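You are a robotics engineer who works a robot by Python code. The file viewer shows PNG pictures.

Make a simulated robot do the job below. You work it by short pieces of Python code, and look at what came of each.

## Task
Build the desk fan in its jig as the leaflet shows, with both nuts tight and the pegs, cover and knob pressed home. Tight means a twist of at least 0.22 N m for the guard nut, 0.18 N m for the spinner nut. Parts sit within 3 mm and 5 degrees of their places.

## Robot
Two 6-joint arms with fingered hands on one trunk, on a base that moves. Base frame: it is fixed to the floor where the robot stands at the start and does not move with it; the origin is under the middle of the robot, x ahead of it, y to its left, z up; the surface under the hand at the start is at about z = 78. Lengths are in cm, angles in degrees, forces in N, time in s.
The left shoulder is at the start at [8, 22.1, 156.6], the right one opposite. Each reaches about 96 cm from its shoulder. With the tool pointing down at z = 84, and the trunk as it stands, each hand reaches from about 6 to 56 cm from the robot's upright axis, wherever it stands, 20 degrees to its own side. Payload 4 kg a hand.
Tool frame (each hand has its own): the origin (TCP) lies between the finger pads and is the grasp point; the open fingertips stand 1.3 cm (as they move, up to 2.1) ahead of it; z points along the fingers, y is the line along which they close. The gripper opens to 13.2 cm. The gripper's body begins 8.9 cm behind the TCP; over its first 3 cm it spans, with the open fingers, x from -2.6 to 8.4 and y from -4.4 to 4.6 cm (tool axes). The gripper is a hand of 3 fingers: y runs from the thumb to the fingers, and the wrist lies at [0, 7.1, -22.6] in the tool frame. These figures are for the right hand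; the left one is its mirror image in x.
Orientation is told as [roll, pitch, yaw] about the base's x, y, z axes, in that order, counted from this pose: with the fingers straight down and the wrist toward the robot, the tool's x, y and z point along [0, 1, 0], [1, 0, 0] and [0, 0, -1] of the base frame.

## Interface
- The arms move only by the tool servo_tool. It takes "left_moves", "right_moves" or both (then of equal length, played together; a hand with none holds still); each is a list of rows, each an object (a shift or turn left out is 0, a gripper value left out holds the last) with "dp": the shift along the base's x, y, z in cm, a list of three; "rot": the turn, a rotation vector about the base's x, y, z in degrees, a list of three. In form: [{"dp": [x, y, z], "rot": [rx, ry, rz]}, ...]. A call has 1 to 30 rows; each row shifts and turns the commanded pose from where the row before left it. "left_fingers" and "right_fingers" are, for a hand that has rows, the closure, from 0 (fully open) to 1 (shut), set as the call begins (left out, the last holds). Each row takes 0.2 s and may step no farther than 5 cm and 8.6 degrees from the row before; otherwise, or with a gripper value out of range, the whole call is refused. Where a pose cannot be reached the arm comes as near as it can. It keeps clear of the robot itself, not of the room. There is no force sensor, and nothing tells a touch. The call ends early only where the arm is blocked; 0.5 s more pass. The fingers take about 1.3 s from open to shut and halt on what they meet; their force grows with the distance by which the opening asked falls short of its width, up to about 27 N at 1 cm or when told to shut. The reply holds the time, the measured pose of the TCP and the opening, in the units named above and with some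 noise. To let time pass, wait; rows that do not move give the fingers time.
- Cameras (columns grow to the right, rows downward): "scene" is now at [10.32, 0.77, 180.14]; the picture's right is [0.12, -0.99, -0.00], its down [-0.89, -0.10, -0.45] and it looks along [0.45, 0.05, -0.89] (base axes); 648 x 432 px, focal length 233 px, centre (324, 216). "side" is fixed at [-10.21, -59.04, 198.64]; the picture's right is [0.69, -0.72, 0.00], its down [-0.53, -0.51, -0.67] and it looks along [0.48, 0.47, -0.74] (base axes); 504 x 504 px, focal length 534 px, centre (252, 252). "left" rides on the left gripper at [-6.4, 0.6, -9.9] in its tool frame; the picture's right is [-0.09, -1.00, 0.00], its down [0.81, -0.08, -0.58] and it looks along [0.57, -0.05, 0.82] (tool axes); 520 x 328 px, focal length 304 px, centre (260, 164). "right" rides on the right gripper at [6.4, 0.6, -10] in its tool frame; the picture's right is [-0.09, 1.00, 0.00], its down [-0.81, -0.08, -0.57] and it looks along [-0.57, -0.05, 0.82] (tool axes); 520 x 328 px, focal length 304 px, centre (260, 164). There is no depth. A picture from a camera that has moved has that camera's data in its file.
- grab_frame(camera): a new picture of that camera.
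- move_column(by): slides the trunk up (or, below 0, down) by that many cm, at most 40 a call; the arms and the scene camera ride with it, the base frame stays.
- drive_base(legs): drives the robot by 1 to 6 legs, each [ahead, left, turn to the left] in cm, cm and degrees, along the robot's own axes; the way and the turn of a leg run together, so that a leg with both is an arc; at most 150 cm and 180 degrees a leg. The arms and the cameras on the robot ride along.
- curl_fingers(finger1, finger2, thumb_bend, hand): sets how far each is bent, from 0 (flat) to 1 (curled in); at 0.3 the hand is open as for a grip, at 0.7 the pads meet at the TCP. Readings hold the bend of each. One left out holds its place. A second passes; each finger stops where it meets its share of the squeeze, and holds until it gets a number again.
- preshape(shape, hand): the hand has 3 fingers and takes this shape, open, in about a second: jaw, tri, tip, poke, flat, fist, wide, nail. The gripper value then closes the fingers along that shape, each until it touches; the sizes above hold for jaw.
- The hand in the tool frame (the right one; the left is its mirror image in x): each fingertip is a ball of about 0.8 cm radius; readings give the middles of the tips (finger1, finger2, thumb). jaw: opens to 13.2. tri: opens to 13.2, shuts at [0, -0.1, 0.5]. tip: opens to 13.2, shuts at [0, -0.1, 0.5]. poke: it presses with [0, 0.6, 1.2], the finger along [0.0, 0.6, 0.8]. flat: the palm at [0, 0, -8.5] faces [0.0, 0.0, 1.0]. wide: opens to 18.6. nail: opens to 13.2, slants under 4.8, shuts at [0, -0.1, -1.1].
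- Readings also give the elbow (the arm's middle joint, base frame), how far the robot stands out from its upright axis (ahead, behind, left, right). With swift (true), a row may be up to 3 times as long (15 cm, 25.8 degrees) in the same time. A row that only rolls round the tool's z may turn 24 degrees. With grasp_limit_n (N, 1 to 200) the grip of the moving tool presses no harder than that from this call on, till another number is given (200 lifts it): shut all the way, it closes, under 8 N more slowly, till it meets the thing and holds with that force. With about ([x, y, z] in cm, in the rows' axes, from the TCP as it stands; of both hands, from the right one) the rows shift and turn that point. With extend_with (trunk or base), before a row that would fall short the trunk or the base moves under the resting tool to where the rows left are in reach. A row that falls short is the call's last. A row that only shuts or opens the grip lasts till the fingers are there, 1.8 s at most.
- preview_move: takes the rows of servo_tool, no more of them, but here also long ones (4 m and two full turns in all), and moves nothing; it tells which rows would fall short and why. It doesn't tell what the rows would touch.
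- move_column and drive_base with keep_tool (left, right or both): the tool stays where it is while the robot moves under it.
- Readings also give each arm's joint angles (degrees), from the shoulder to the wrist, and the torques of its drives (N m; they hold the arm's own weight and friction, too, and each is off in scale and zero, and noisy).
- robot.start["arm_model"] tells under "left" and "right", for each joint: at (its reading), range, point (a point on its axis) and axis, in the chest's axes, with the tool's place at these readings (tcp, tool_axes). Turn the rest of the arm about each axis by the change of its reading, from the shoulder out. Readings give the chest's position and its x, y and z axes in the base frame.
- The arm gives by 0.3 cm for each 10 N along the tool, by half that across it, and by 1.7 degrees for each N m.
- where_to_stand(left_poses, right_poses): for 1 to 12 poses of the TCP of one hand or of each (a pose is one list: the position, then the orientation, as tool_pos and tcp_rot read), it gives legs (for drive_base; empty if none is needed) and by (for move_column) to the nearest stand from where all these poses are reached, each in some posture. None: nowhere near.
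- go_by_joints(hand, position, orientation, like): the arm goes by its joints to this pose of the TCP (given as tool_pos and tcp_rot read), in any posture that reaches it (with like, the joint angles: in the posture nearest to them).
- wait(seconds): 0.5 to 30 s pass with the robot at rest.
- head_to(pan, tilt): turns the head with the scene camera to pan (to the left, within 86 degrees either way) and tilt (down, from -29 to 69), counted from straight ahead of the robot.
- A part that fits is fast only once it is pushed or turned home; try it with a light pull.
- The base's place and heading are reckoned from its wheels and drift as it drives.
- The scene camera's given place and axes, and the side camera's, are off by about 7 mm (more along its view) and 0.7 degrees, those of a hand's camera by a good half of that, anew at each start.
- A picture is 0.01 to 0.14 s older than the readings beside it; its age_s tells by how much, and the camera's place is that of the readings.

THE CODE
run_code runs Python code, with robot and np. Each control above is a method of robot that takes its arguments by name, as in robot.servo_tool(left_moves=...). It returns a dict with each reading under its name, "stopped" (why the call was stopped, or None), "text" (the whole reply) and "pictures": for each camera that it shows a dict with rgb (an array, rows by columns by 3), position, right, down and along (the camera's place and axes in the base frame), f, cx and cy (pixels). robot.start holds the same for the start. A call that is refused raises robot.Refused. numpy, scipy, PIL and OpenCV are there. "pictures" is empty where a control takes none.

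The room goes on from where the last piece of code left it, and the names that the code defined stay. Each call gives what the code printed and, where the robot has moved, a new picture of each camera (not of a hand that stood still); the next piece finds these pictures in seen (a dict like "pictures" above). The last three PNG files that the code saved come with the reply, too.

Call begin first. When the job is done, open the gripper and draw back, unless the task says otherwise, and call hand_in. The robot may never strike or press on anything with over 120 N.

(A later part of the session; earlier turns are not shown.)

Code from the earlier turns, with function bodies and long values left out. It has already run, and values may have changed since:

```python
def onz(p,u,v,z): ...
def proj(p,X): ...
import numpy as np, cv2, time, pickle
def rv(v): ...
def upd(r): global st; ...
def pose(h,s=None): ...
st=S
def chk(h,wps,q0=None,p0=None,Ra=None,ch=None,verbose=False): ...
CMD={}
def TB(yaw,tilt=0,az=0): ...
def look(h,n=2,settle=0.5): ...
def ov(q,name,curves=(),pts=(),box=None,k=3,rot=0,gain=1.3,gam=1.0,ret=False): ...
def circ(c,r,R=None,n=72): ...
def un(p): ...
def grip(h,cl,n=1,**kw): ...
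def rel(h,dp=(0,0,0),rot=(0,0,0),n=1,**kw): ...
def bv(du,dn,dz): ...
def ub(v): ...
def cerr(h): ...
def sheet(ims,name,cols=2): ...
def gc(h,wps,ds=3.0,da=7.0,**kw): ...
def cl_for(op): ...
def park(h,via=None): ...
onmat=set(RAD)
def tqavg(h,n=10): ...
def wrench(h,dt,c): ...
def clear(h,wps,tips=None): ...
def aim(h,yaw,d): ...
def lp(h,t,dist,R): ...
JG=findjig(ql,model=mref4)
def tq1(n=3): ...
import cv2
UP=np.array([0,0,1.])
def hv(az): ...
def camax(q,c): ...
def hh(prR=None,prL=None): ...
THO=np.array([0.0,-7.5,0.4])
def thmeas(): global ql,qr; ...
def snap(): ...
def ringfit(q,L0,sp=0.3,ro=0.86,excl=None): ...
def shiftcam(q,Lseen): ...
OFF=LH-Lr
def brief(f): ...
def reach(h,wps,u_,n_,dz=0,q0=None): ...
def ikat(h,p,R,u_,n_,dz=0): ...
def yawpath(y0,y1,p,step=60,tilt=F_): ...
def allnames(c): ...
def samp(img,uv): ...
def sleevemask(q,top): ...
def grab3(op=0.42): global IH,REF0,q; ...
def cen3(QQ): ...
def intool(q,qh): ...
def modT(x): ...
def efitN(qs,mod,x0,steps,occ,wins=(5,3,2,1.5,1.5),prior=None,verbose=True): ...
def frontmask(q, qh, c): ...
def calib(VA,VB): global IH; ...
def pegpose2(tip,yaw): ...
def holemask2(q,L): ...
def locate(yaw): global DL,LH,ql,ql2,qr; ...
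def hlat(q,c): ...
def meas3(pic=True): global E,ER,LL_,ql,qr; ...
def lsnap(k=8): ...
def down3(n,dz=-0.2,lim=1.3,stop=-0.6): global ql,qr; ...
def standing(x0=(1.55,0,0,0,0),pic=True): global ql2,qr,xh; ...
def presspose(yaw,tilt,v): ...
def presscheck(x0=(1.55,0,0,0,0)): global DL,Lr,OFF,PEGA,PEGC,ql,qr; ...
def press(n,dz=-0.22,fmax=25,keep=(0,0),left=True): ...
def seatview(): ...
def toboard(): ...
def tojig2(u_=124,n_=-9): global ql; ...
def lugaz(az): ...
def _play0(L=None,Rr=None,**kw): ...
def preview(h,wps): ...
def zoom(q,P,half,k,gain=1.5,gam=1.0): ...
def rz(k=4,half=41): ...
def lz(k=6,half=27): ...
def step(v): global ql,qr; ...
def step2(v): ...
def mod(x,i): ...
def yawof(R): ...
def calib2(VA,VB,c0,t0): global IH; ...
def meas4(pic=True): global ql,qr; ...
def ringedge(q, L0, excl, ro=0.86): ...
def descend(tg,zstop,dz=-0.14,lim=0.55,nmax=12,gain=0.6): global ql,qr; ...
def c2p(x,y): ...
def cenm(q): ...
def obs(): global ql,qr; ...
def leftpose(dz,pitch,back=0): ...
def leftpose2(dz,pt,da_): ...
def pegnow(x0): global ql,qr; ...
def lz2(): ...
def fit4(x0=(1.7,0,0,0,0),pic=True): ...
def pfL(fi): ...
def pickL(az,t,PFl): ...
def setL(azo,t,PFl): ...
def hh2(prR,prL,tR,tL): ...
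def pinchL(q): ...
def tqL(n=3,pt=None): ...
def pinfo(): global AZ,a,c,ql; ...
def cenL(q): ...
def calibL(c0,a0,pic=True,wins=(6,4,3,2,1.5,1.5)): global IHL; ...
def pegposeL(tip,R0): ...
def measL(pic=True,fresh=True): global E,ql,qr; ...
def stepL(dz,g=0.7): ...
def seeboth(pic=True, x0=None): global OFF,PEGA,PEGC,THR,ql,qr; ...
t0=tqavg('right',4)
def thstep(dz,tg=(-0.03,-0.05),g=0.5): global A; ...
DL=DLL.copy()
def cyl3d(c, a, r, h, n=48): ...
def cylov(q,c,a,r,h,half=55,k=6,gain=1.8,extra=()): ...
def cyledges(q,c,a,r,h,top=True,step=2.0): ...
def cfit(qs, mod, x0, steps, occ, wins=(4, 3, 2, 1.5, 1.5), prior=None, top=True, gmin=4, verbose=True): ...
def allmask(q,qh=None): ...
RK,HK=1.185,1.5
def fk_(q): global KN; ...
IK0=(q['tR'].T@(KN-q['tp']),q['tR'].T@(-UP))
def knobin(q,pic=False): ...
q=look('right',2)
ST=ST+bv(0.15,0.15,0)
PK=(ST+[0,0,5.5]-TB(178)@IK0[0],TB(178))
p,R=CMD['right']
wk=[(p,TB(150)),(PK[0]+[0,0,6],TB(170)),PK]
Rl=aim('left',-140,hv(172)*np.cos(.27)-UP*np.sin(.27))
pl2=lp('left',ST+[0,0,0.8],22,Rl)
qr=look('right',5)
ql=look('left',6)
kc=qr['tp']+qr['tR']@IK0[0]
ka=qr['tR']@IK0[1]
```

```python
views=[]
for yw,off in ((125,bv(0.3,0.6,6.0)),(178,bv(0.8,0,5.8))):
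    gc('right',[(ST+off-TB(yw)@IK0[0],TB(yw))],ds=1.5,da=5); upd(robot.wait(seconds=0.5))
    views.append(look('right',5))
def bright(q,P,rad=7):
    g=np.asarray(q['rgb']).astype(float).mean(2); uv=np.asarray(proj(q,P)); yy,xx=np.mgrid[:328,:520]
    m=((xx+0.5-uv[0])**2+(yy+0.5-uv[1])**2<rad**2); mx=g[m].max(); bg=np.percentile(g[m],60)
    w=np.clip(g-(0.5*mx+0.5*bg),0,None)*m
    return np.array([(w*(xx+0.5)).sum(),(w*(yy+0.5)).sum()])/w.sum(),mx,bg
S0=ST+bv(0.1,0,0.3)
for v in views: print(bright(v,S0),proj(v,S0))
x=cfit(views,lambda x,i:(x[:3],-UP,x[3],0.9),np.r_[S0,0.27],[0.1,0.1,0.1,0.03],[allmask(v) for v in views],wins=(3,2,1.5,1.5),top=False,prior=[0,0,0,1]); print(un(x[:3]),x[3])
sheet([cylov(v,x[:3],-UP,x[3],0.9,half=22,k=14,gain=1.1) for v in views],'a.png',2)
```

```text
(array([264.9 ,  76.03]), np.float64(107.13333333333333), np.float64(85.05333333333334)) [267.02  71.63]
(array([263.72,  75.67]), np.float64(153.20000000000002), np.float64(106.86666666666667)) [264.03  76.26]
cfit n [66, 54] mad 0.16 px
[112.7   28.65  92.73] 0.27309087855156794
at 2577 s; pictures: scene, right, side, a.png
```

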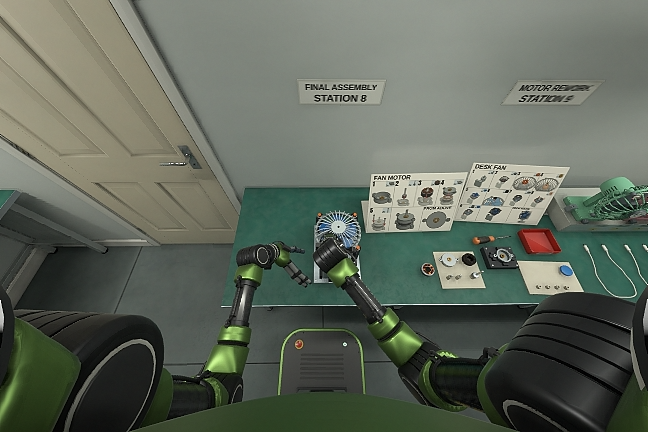

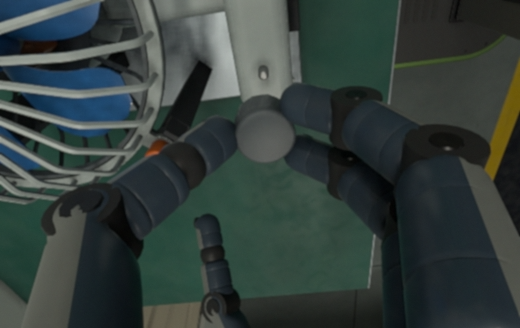

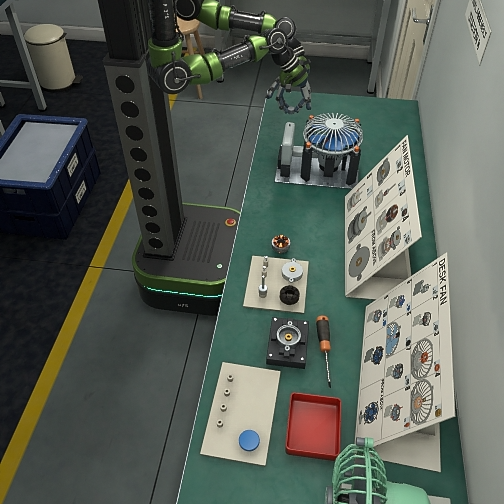

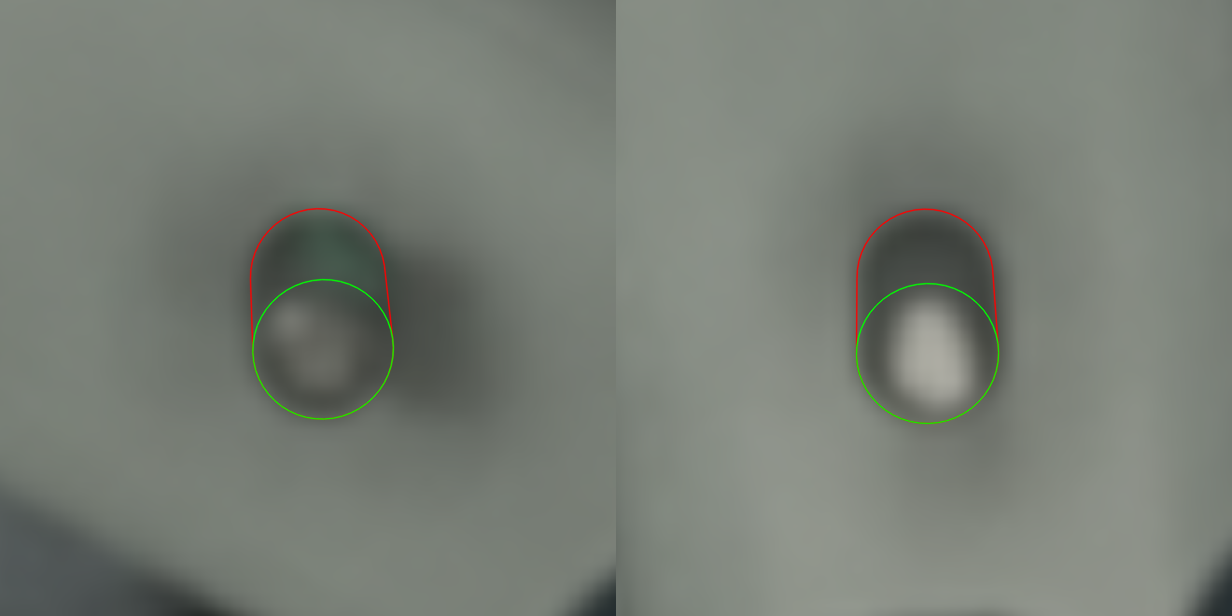

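```python
STs=x[:3].copy()
xa=[cfit([v],lambda x,i:(np.r_[x,92.95],-UP,0.273,0.9),onz(v,*proj(v,STs),92.95)[:2],[0.1,0.1],[allmask(v)],wins=(2,1.5),top=False,verbose=False) for v in views]
print([un(np.r_[a_,92.95]) for a_ in xa])
SR=np.r_[0.3*xa[0]+0.7*xa[1],92.95]
qr=views[1]; dk=knobin(qr); IK=(IK0[0]+np.r_[dk,0],IK0[1])
def knobpose(bot,yaw=178):
    R=TB(yaw); a=R@IK[1]; R=rv(np.degrees(np.cross(a,-UP)))@R
    return (bot-R@(IK[0]+HK*IK[1]),R)
def kE(): return qr['tp']+qr['tR']@(IK[0]+HK*IK[1])-SR
gc('right',[knobpose(SR+[0,0,2.5]),knobpose(SR+[0,0,0.9])],ds=0.7,da=3); upd(robot.wait(seconds=0.5))
qr=look('right',3); ql=look('left',6)
e1,e2=camax(ql,ST)
xs_=cfit([ql],lambda x,i:(SR-[0,0,0.3]+e1*x[0]+e2*x[1],-UP,0.273,0.9),[0,0],[0.1,0.1],[None],wins=(3,2,1.5),top=False); SL=SR-[0,0,0.3]+e1*xs_[0]+e2*xs_[1]; print('left stem - right stem',ub(SL-SR))
def measK(pic=True,tilt=False):
    global KL
    c=qr['tp']+qr['tR']@IK[0]+(SL-SR); a=qr['tR']@IK[1]; hl=hlat(ql,c)
    q2=dict(qr); q2['tp']=qr['tp']+(SL-SR)
    oc=frontmask(ql,q2,c+hv(172)*0.3)
    def mod(x,i):
        aa=a+hl*x[2]; aa/=np.linalg.norm(aa); return (c+e1*x[0]+e2*x[1],aa,RK,HK)
    x=cfit([ql],mod,[0,0,0],[0.1,0.1,0.03],[oc],wins=(3,2,1.5),prior=[0,0,2],verbose=False)
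    cl,aa,_,_=mod(x,0); d=cl+HK*aa-SL; KL=d
    print('kin',ub(kE()),'left lat %.2f z %.2f'%(d@hl,d[2]),'tilt %.1f'%np.degrees(x[2]),'hl',ub(hl)); knobin(qr)
    im=cylov(ql,cl,aa,RK,HK,half=41,k=8,gain=1.5,extra=[circ(SL,0.273),circ(SL-[0,0,0.9],0.273),np.array([cl,cl+(HK+1.9)*aa])])
    if pic: sheet([im,cylov(qr,qr['tp']+qr['tR']@IK[0],a,RK,HK,half=55,k=6)],'a.png',2)
    return im
measK()
```

```text
[array([112.67,  28.59,  92.95]), array([112.64,  28.64,  92.95])]
knob shift in hand [0.04 0.  ] [ 1.63  1.57 -1.79]
cfit n [75] mad 0.37 px
left stem - right stem [-0.02 -0.06 -0.26]
kin [-0.04  0.    1.07] left lat 0.06 z 1.17 tilt 1.3 hl [0.13 0.99 0.  ]
knob shift in hand [0.04 0.01] [ 1.63  1.57 -1.79]
at 2580 s; pictures: scene, right, side, a.png
```

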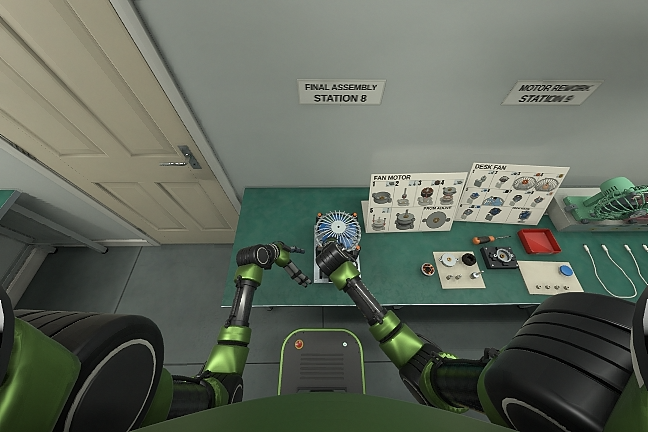

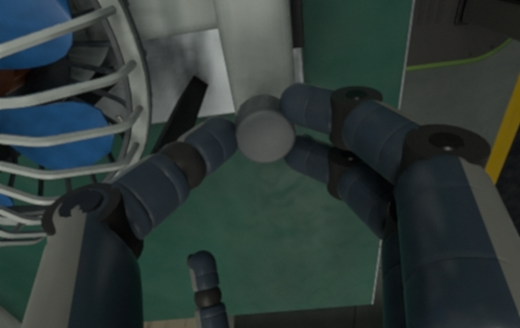

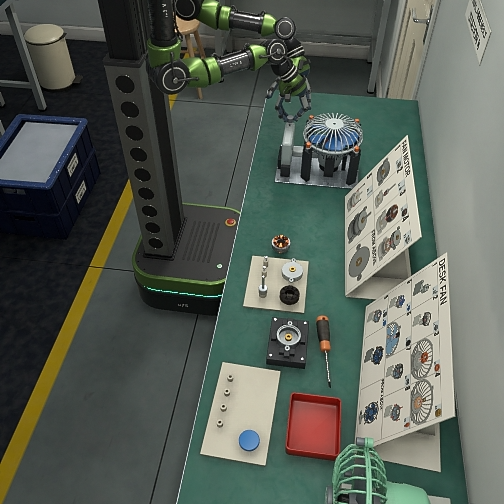

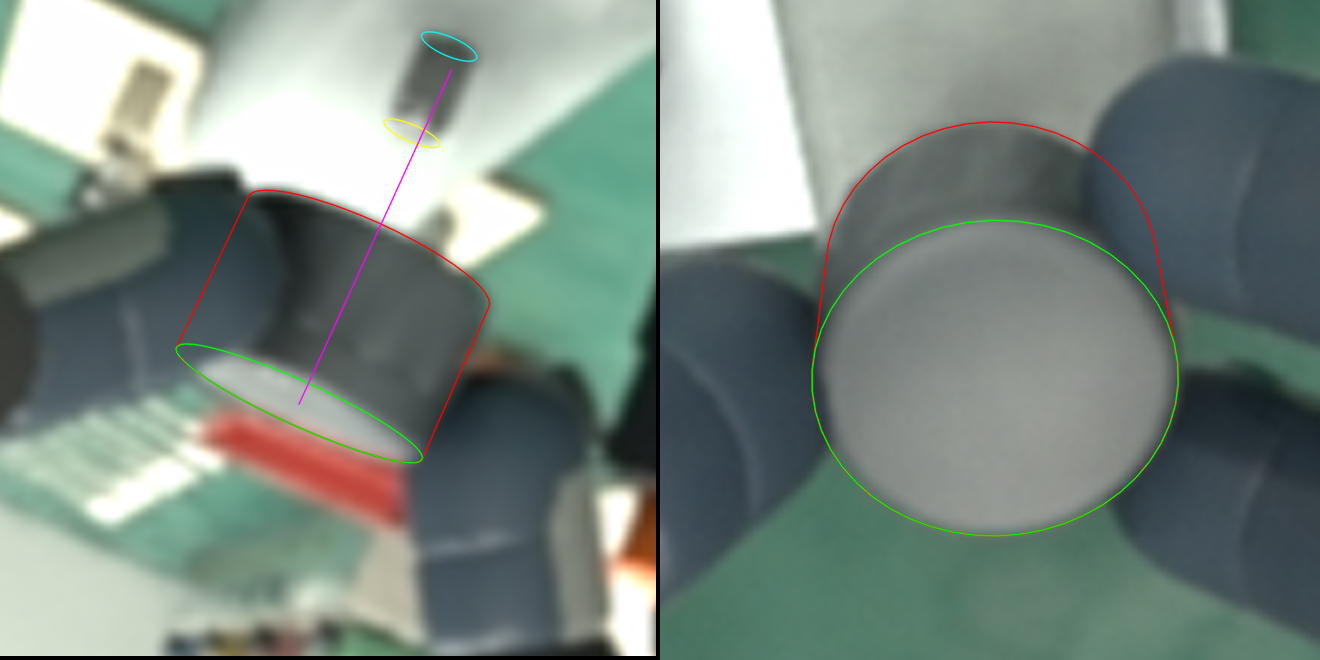

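```python
def tqK(n=3):
    t=tqavg('right',n); a_=t[0] if isinstance(t,tuple) else t; b=t0[0] if isinstance(t0,tuple) else t0
    return np.round(wrench('right',a_-b,pose('right')[0])[0],1)
ims=[]
def kstep(dz,g=0.5,force=True):
    global qr,ql
    e=bv(0,-0.03,0)-kE()
    rel('right',dp=np.r_[np.clip(g*e[:2],-0.1,0.1),dz],n=max(2,int(abs(dz)/0.2)))
    f=tqK(3) if force else None
    qr=look('right',2); ql=look('left',3); print('F',None if f is None else f[:3]); ims.append(cv2.resize(np.asarray(measK(False)),(440,440))); return f
kstep(-0.55,force=False); t0=tqavg('right',4)
kstep(-0.3)
for i in range(3):
    f=kstep(-0.2)
    if f[2]<-3: break
sheet(ims,'a.png',3)
```

```text
F None
kin [ 0.02 -0.01  0.56] left lat 0.05 z 0.54 tilt 1.1 hl [0.13 0.99 0.  ]
knob shift in hand [ 0.04 -0.01] [ 1.63  1.57 -1.79]
F [ 0.4 -0.1 -0.3]
kin [-0.05 -0.11  0.24] left lat -0.04 z 0.28 tilt 1.3 hl [0.13 0.99 0.  ]
knob shift in hand [ 0.04 -0.  ] [ 1.63  1.57 -1.79]
F [ 0.6 -0.1 -0.6]
kin [-0.07 -0.05  0.12] left lat 0.09 z 0.06 tilt 1.3 hl [0.13 0.99 0.  ]
knob shift in hand [ 0.04 -0.02] [ 1.63  1.57 -1.79]
F [ 1.2 -0.7 -1.3]
kin [ 0.04 -0.02 -0.09] left lat 0.05 z -0.06 tilt 1.0 hl [0.13 0.99 0.  ]
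knob shift in hand [0.04 0.01] [ 1.63  1.57 -1.79]
F [ 0.8  0.1 -0.5]
kin [ 0.06 -0.07 -0.33] left lat 0.03 z -0.29 tilt 1.0 hl [0.13 0.99 0.  ]
knob shift in hand [0.05 0.  ] [ 1.63  1.57 -1.79]
at 2597 s; pictures: scene, right, side, a.png
```

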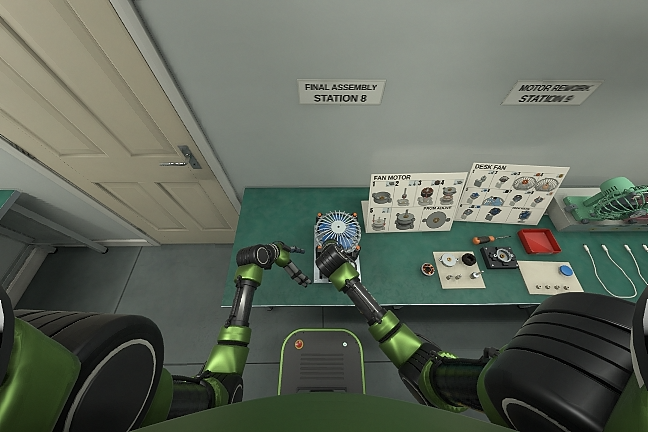

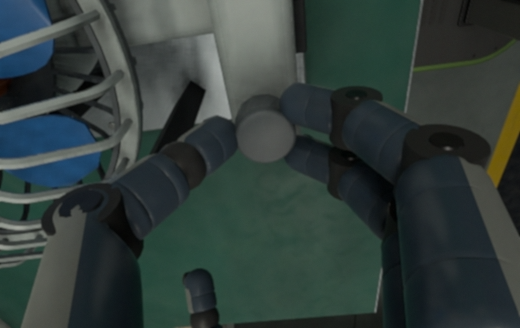

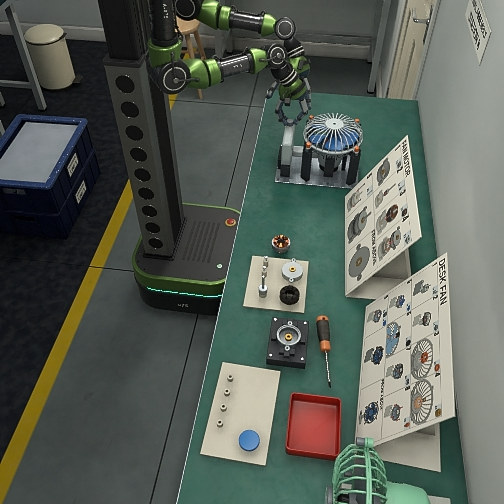

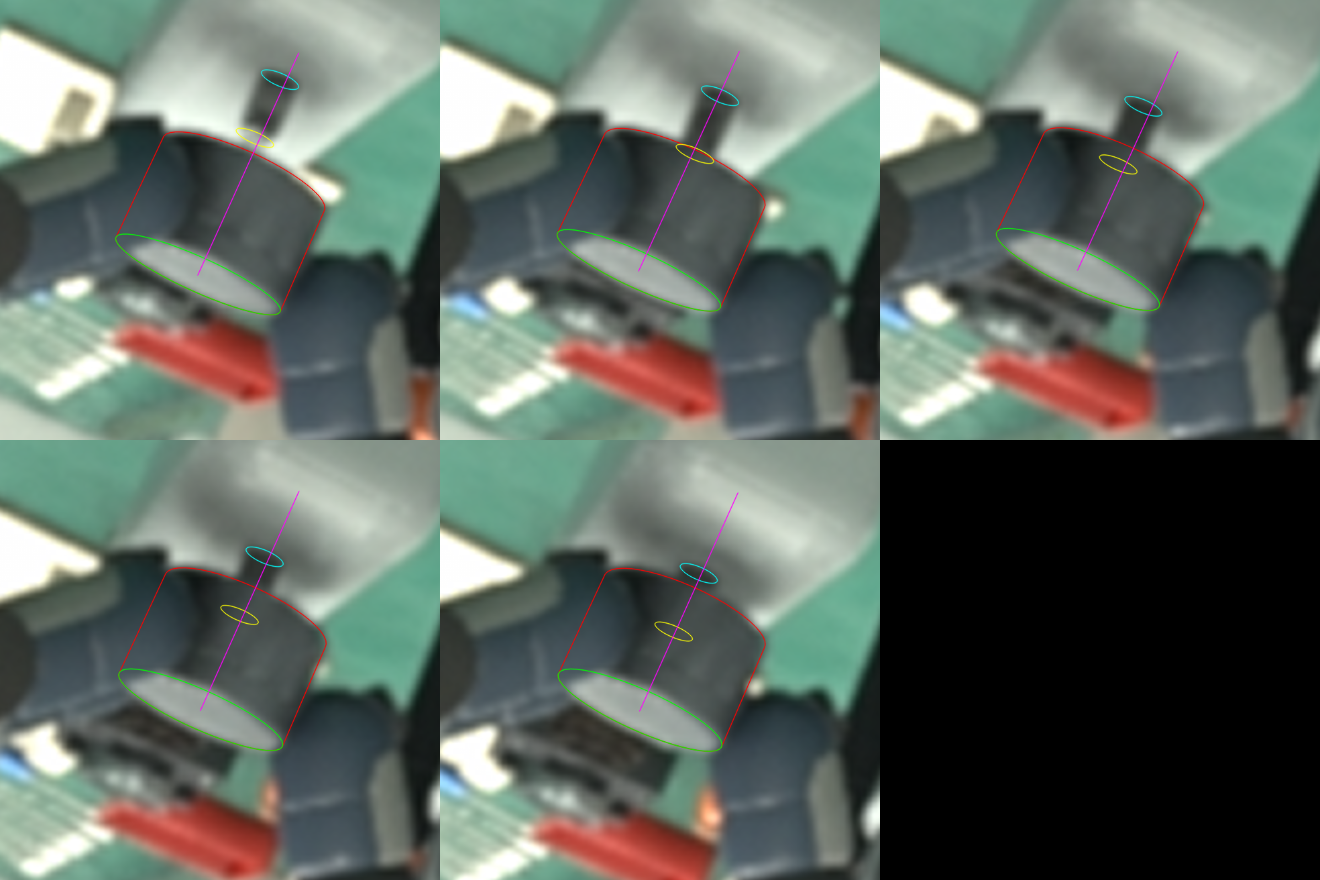

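```python
ims=[]
for i in range(4):
    f=kstep(-0.17,g=0.3)
    if f[2]<-5 or KL[2]<-0.8: break
sheet(ims,'a.png',3)
```

```text
F [ 0.6  0.  -0.2]
kin [-0.01  0.03 -0.53] left lat 0.03 z -0.61 tilt 1.5 hl [0.14 0.99 0.  ]
knob shift in hand [ 0.05 -0.04] [ 1.63  1.57 -1.79]
F [ 1.5 -0.1 -0.8]
kin [-0.1  -0.01 -0.74] left lat 0.04 z -0.75 tilt 1.5 hl [0.13 0.99 0.  ]
knob shift in hand [ 0.03 -0.03] [ 1.63  1.57 -1.79]
F [ 0.6 -0.3 -1.5]
kin [-0.09  0.05 -0.92] left lat 0.03 z -0.88 tilt 1.0 hl [0.14 0.99 0.  ]
knob shift in hand [ 0.02 -0.05] [ 1.63  1.57 -1.79]
at 2606 s; pictures: scene, right, side, a.png
```

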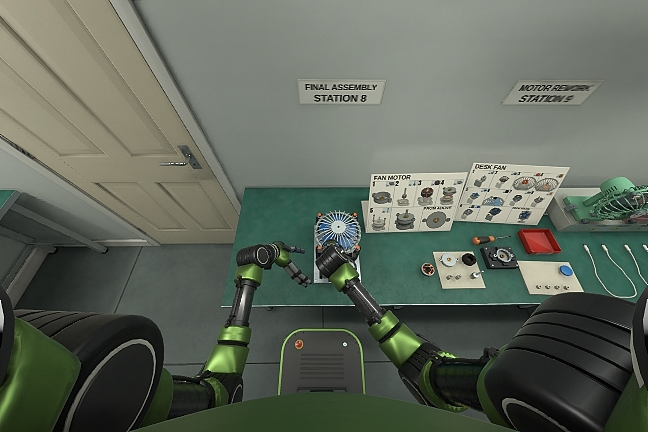

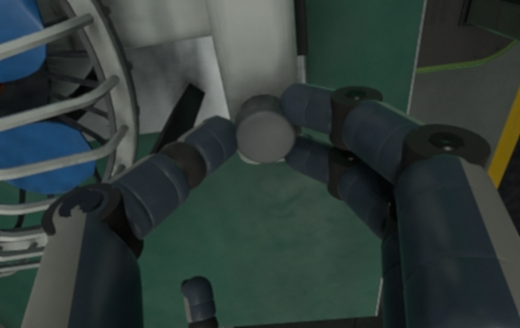

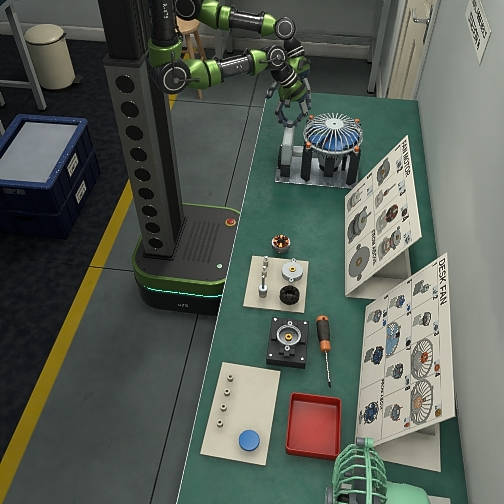

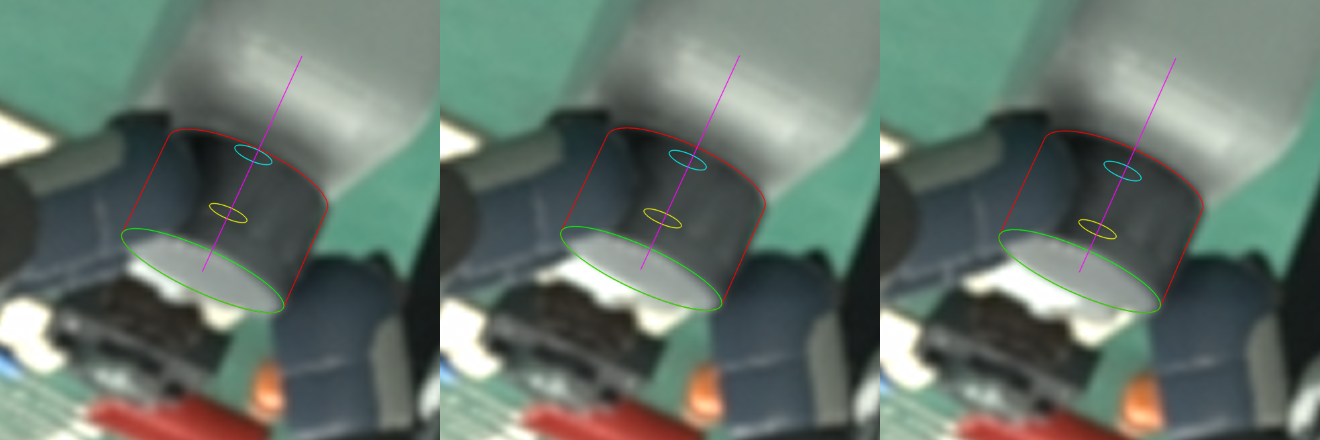

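```python
ims=[]
for i in range(4):
    f=kstep(-0.15,g=0.2)
    if f[2]<-6: break
sheet(ims,'a.png',3)
```

```text
F [ 1.9 -0.8 -4.1]
kin [ 0.02  0.01 -1.  ] left lat -0.00 z -0.85 tilt 0.4 hl [0.14 0.99 0.  ]
knob shift in hand [-0.03 -0.04] [ 1.53  1.5  -1.74]
F [ 1.7 -0.1 -5.5]
kin [ 0.05  0.01 -1.09] left lat 0.00 z -0.84 tilt 0.3 hl [0.14 0.99 0.  ]
knob shift in hand [-0.05 -0.05] [ 1.53  1.5  -1.74]
F [ 0.9 -1.5 -7.8]
kin [ 0.   -0.11 -1.05] left lat 0.04 z -0.82 tilt 0.1 hl [0.13 0.99 0.  ]
knob shift in hand [-0.1  -0.06] [ 1.53  1.5  -1.74]
at 2616 s; pictures: scene, side, a.png
```

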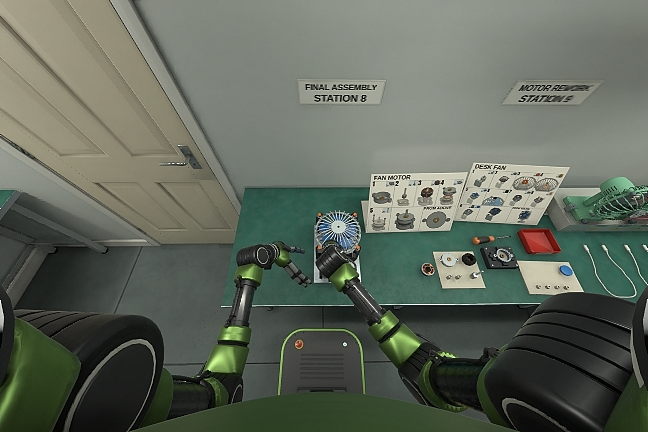

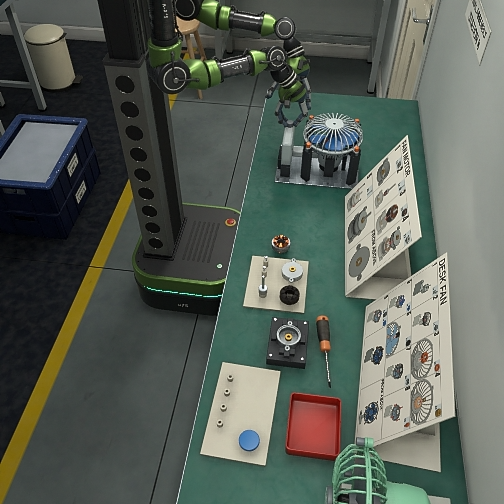

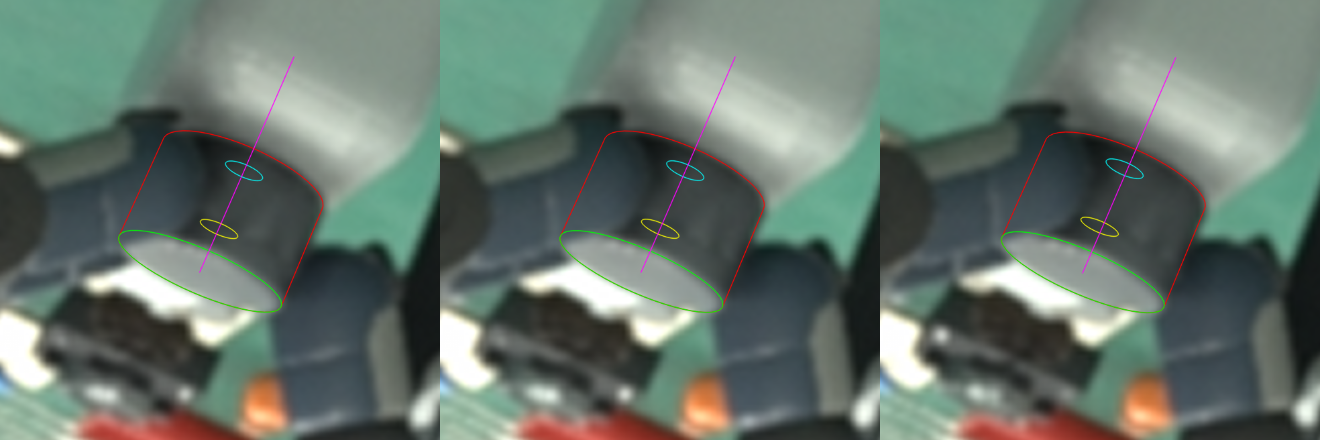

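```python
import inspect
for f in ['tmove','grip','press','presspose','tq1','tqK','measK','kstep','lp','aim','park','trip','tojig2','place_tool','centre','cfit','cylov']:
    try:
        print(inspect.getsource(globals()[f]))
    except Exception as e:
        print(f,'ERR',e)
print(pose('right'))
```

```text
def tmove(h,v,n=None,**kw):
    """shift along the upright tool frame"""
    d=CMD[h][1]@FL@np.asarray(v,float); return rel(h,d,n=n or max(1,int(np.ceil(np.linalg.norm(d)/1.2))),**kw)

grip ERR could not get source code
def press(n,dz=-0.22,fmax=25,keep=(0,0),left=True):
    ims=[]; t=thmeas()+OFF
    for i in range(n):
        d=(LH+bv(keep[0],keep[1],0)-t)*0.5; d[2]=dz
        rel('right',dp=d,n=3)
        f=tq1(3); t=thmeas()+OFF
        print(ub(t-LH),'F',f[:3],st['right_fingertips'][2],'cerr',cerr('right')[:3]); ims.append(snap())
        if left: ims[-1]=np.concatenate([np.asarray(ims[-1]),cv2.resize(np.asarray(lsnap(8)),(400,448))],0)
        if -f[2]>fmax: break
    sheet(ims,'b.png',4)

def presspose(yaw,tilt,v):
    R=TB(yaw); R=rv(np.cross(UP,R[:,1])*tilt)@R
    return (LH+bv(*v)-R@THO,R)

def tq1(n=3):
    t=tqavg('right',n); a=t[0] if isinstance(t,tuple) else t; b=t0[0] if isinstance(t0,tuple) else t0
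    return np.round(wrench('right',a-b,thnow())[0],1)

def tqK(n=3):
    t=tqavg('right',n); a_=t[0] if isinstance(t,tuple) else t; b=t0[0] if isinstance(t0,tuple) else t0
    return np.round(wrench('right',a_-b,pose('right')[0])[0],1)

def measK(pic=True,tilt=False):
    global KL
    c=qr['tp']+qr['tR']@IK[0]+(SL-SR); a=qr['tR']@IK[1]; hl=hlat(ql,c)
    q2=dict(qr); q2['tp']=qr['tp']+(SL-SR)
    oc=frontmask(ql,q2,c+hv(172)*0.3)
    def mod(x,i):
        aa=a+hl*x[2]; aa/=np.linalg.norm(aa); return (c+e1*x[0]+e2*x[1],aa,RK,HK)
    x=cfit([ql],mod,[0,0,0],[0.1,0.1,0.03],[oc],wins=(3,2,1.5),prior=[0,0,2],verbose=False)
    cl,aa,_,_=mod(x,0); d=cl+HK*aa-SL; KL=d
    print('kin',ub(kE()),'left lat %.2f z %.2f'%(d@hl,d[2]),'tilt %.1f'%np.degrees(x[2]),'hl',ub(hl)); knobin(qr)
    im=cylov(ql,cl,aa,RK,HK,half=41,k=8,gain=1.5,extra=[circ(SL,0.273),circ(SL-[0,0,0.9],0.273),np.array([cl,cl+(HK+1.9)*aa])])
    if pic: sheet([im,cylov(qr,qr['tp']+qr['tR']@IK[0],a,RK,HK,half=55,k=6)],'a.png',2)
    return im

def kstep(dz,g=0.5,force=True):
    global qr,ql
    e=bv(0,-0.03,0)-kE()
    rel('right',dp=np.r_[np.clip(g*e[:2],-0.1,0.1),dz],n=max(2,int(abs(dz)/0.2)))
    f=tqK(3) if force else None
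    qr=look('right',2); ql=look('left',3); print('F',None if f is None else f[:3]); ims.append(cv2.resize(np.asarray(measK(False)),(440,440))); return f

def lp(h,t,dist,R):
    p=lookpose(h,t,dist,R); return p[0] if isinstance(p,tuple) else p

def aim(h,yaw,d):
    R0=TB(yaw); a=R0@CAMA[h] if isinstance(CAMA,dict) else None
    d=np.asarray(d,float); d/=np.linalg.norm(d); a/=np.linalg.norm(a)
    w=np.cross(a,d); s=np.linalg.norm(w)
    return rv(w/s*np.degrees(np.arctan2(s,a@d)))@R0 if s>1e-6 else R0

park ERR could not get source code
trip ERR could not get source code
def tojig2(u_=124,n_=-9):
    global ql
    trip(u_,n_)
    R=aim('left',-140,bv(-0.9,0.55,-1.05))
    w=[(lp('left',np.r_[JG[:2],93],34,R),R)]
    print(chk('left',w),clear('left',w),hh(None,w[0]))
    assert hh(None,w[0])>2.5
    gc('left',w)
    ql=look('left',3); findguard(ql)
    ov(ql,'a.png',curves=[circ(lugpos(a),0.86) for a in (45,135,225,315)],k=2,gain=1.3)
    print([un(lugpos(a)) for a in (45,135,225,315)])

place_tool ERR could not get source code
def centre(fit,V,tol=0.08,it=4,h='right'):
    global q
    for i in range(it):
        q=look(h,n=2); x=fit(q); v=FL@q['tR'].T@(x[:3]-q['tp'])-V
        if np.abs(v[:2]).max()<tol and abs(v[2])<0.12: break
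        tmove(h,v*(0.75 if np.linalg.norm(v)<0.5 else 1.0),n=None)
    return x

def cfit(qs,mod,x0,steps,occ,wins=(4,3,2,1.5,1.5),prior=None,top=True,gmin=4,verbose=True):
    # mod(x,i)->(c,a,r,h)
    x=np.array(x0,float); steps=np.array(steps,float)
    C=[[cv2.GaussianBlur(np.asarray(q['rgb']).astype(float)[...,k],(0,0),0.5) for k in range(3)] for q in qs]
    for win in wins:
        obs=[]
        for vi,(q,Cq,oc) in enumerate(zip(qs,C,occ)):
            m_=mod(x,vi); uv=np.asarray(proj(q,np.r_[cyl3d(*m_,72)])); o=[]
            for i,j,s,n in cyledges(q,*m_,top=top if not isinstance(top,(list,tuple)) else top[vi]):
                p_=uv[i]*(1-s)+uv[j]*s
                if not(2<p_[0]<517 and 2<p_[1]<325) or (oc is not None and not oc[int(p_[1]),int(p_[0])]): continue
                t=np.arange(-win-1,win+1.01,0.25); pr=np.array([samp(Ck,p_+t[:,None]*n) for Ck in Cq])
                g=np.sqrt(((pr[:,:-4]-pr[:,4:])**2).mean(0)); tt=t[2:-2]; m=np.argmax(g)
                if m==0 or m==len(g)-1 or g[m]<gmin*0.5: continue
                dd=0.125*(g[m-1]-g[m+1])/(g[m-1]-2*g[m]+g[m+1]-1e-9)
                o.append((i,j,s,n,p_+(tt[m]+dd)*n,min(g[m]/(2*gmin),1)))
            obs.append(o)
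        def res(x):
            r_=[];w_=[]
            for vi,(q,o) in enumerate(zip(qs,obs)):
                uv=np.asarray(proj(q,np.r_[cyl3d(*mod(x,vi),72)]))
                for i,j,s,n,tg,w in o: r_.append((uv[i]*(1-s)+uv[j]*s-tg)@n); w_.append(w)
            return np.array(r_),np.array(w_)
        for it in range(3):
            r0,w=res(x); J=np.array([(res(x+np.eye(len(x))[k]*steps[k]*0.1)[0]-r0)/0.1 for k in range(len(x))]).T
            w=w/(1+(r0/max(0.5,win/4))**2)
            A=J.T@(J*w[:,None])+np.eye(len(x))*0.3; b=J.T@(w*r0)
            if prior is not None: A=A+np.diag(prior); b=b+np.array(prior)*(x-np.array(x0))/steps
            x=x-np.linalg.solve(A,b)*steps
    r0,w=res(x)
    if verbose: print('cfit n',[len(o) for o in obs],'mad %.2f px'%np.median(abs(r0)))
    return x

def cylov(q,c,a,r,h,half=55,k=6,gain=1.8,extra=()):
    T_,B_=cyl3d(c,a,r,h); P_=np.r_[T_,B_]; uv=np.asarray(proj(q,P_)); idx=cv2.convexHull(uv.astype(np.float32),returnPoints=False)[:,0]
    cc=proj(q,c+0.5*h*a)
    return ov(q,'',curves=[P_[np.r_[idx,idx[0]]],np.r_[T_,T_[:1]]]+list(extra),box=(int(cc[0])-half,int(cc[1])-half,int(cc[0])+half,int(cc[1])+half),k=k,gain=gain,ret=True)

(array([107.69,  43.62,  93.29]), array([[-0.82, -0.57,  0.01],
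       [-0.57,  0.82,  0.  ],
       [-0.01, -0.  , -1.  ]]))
at 2616 s; pictures: none, as the robot has not moved
```

```python
print(tqK(3), cerr('right'), st['right_opening'] if 'right_opening' in st else [k for k in st])
rel('right',dp=[0,0,0.2],n=2)
print(tqK(3), cerr('right'))
grip('right',cl_for(3.2),5,grasp_limit_n=200)
print(tqK(3), cerr('right'), st['right_fingertips'])
qr=look('right',2); ql=look('left',3)
c=SL+np.array([0,0,-0.85])
im1=cylov(ql,c,UP,RK,HK,half=41,k=8,gain=1.5)
im2=ov(qr,'',k=1,gain=1.3,ret=True)
sheet([im1],'a.png',1)
print(RK,HK,KL)
```

```text
[ 1.1 -1.3 -7.7  0.   0.2 -0. ] [-0.05 -0.16  0.39 -0.08 -0.02  0.2 ] 1.81
[ 0.4 -1.3 -5.   0.   0.2 -0. ] [ 0.   -0.    0.17  0.02 -0.02  0.2 ]
grip 0.758 open 3.33 [[1.21, 2.35, 0.55], [-1.17, 2.52, 0.49], [0.02, -2.44, 0.45]] [0.61, 0.6, 0.6]
[ 0.6 -0.1 -0.8 -0.   0.1 -0. ] [-0.08 -0.1  -0.02  0.02 -0.02  0.2 ] [[1.21, 2.35, 0.55], [-1.17, 2.52, 0.49], [0.02, -2.44, 0.45]]
1.185 1.5 [-0.01 -0.06 -0.82]
at 2624 s; pictures: scene, right, side, a.png
```

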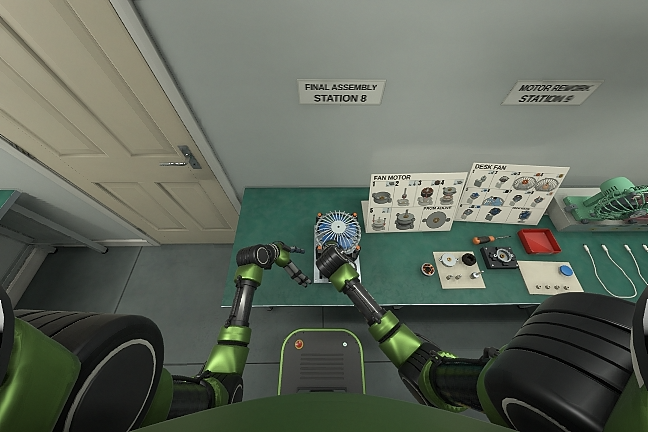

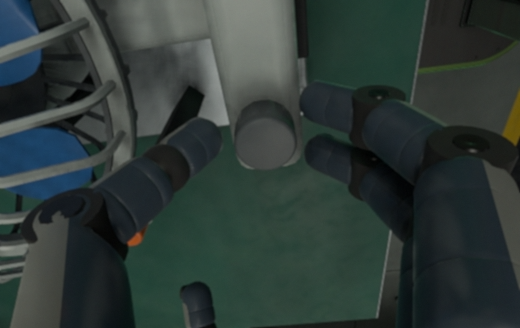

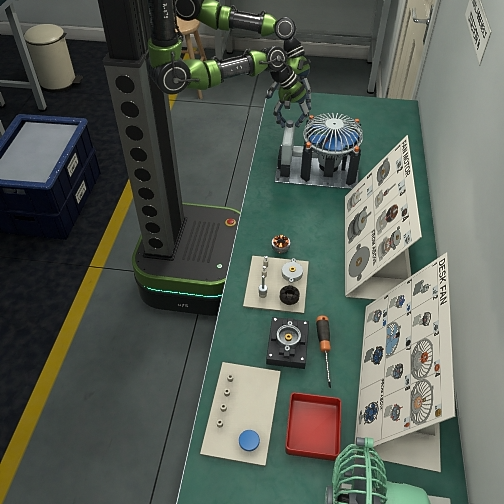

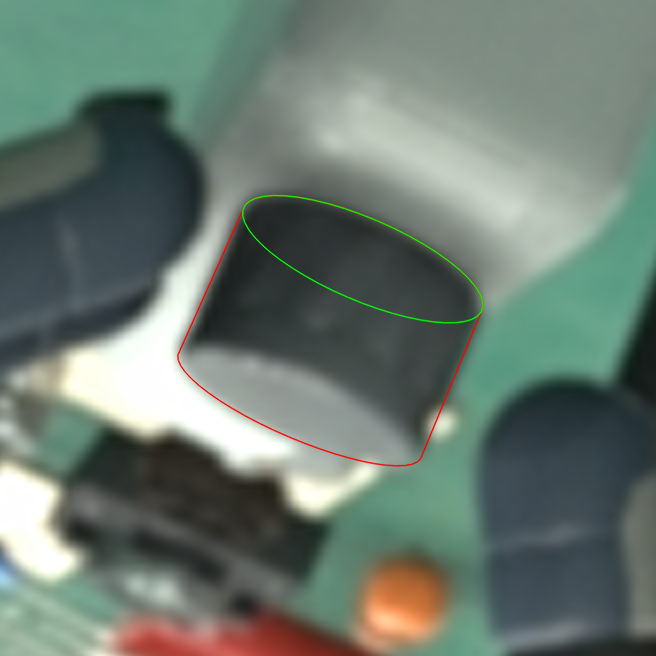

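```python
rel('right',dp=[0,0,3.5],n=4)
robot.wait(seconds=0.5)
ql=look('left',4)
def kfit(ql,c0):
    hl=hlat(ql,c0); e_2=np.cross(ql['along'],hl); e_2/=np.linalg.norm(e_2)
    mod=lambda x,i:(c0+hl*x[0]+UP*x[1],UP,RK,HK)
    x=cfit([ql],mod,[0,0],[0.1,0.1],[None],wins=(3,2,1.5),top=False)
    return x,mod(x,0)
x,m=kfit(ql,SL-[0,0,0.85]); print(x)
K0=x.copy(); ql0=ql
im1=cylov(ql,*m,half=41,k=8,gain=1.5)
cc=proj(ql,m[0]+0.7*UP)
im2=ov(ql,'',box=(int(cc[0])-41,int(cc[1])-41,int(cc[0])+41,int(cc[1])+41),k=8,gain=2,ret=True)
sheet([im1,im2],'a.png',2)
print(THO,OFF,DL)
```

```text
cfit n [86] mad 0.21 px
[-0.01  0.02]
[ 0.  -7.5  0.4] [0.01 0.05 0.01] [-0.06 -0.03  0.09]
at 2627 s; pictures: scene, right, side, a.png
```

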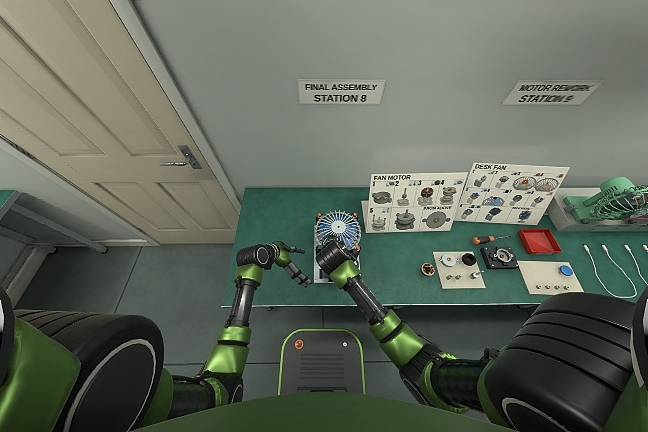

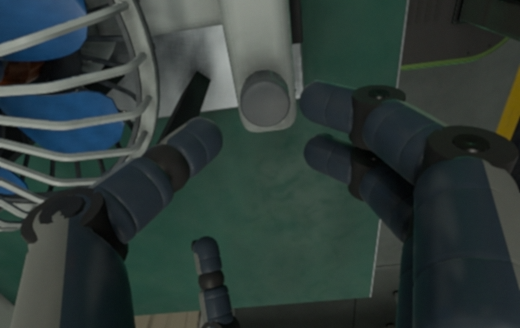

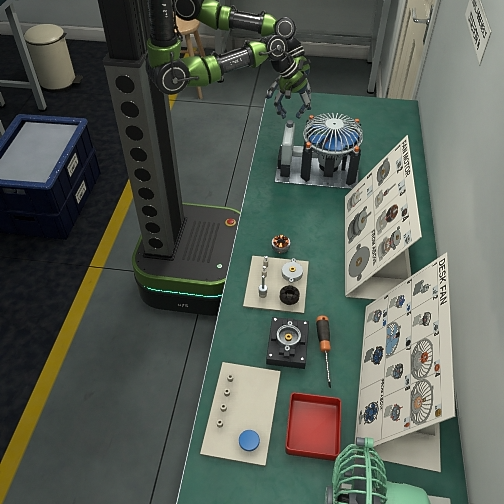

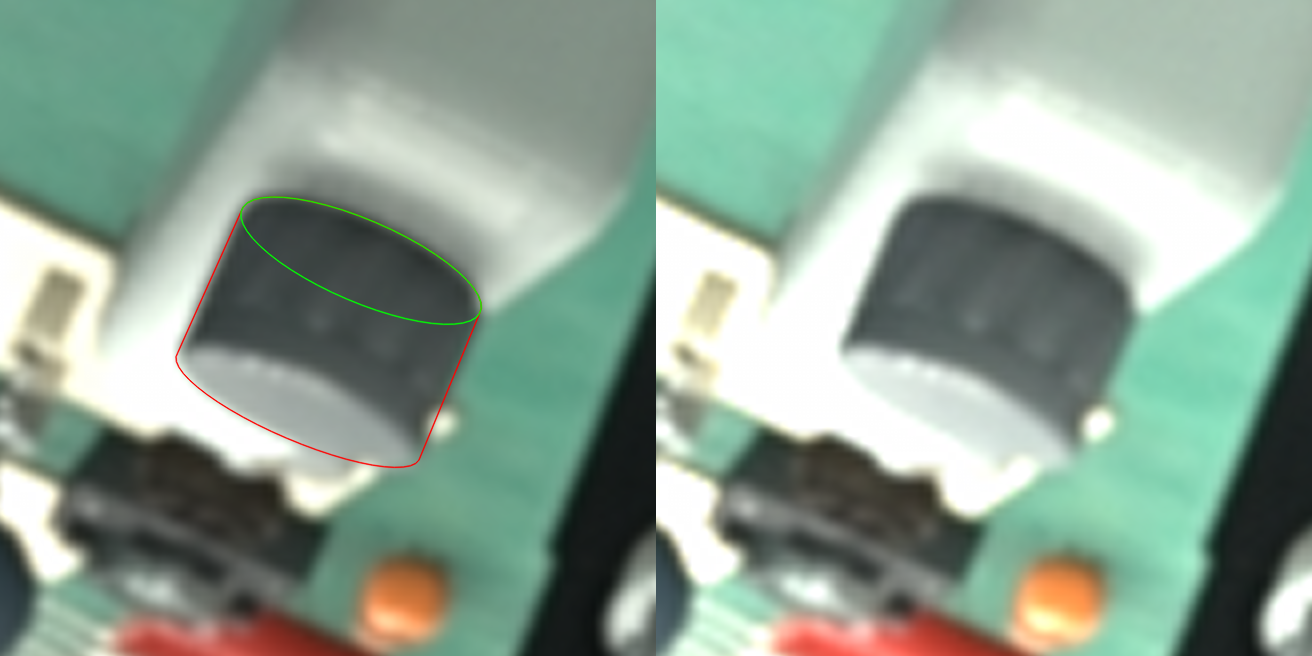

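```python
p,R=pose('right'); th=p+R@np.array(st['right_fingertips'][2])
tgt=SR+[0,0,0.67+1.0+0.6]
d=tgt-th; print(ub(d))
rel('right',dp=[d[0],d[1],0],n=4); rel('right',dp=[0,0,d[2]],n=3)
robot.wait(seconds=0.5)
th=thmeas(); print(ub(th-SR))
def kpic():
    cc=proj(ql,SL+0.6*UP)
    return ov(ql,'',curves=[circ(SL+[0,0,0.67],RK),circ(SL+[0,0,-0.83],RK)],box=(int(cc[0])-55,int(cc[1])-55,int(cc[0])+55,int(cc[1])+55),k=5,gain=1.6,ret=True)
cc=proj(qr,SR+0.67*UP)
sheet([kpic(),ov(qr,'',curves=[circ(SR+[0,0,0.67],RK)],box=(int(cc[0])-55,int(cc[1])-55,int(cc[0])+55,int(cc[1])+55),k=5,gain=1.8,ret=True)],'a.png',2)
```

```text
[ 0.21 -2.57 -1.15]
[ 0.01 -0.    2.14]
at 2630 s; pictures: scene, right, side, a.png
```

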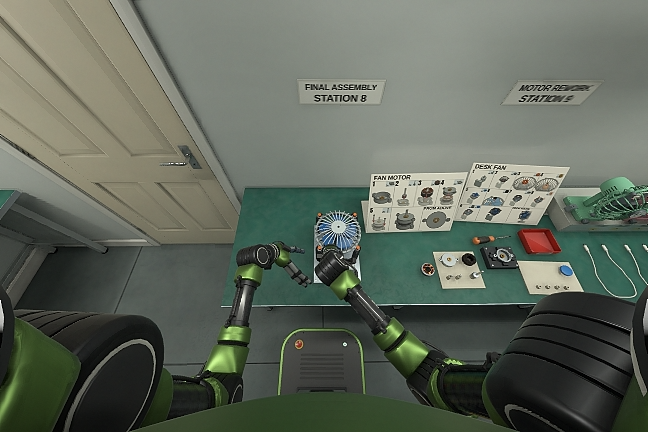

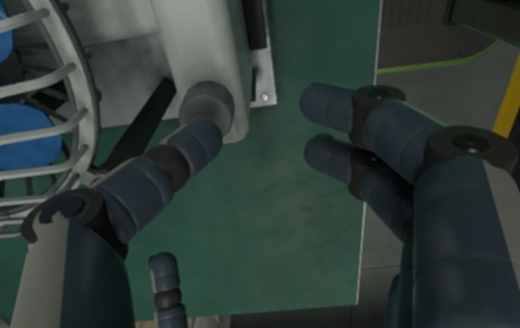

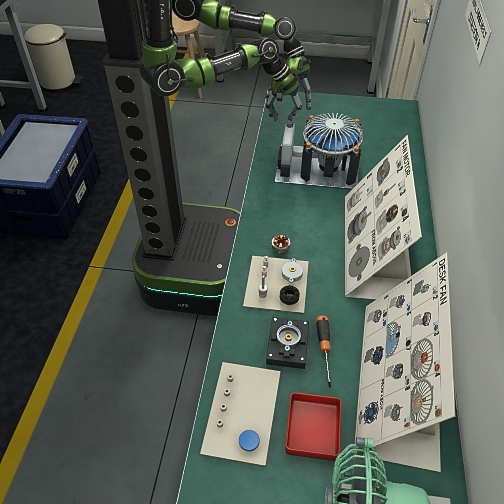

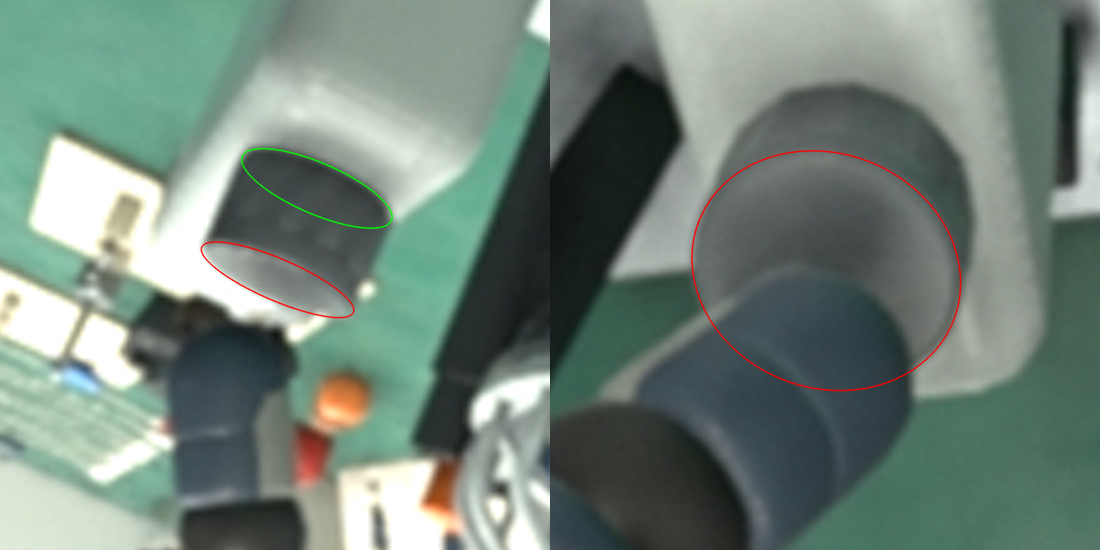

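```python
rel('right',dp=[0,0,-0.2],n=2)
t0=tqavg('right',4)
ims=[]
for i in range(9):
    th=thmeas(); e=SR-th
    rel('right',dp=np.r_[np.clip(0.4*e[:2],-0.08,0.08),-0.2],n=2)
    f=tq1(3); th=thmeas()
    x=cfit([ql],lambda x,i:(SL-[0,0,0.85]+hlat(ql,SL)*x[0]+UP*x[1],UP,RK,HK),K0,[0.1,0.1],[None],wins=(2,1.5),top=False,verbose=False)
    print(ub(th-SR),'F',f[:3],'knob',x,st['right_fingertips'][2],cerr('right')[:3]); ims.append(cv2.resize(np.asarray(kpic()),(400,400)))
    if -f[2]>15: break
sheet(ims,'a.png',3)
```

```text
[-0.04 -0.15  1.76] F [-0.4  0.3  0.1] knob [-0.01  0.01] [0.02, -2.44, 0.45] [-0.11 -0.21  0.11]
[ 0.06 -0.07  1.58] F [ 0.1 -0.2 -0.2] knob [-0.01  0.01] [0.02, -2.44, 0.45] [-0.05 -0.19  0.09]
[0.03 0.02 1.61] F [ 0.6  0.7 -5.6] knob [ 0.05 -0.12] [-0.01, -2.48, 0.34] [-0.05 -0.08  0.23]
[-0.   -0.02  1.6 ] F [ 0.7 -1.  -9.3] knob [ 0.06 -0.12] [-0.01, -2.48, 0.34] [-0.12 -0.17  0.42]
[0.13 0.15 1.48] F [  1.2  -1.4 -10.2] knob [ 0.06 -0.12] [-0.01, -2.62, 0.43] [ 0.14 -0.16  0.5 ]
[0.05 0.27 1.47] F [  1.8  -1.6 -14.8] knob [ 0.04 -0.  ] [-0.01, -2.62, 0.43] [0.04 0.01 0.76]
[0.06 0.07 1.52] F [  3.3  -1.3 -18.3] knob [ 0.05 -0.  ] [0.0, -2.53, 0.44] [ 0.09 -0.01  0.94]
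at 2663 s; pictures: scene, right, side, a.png
```

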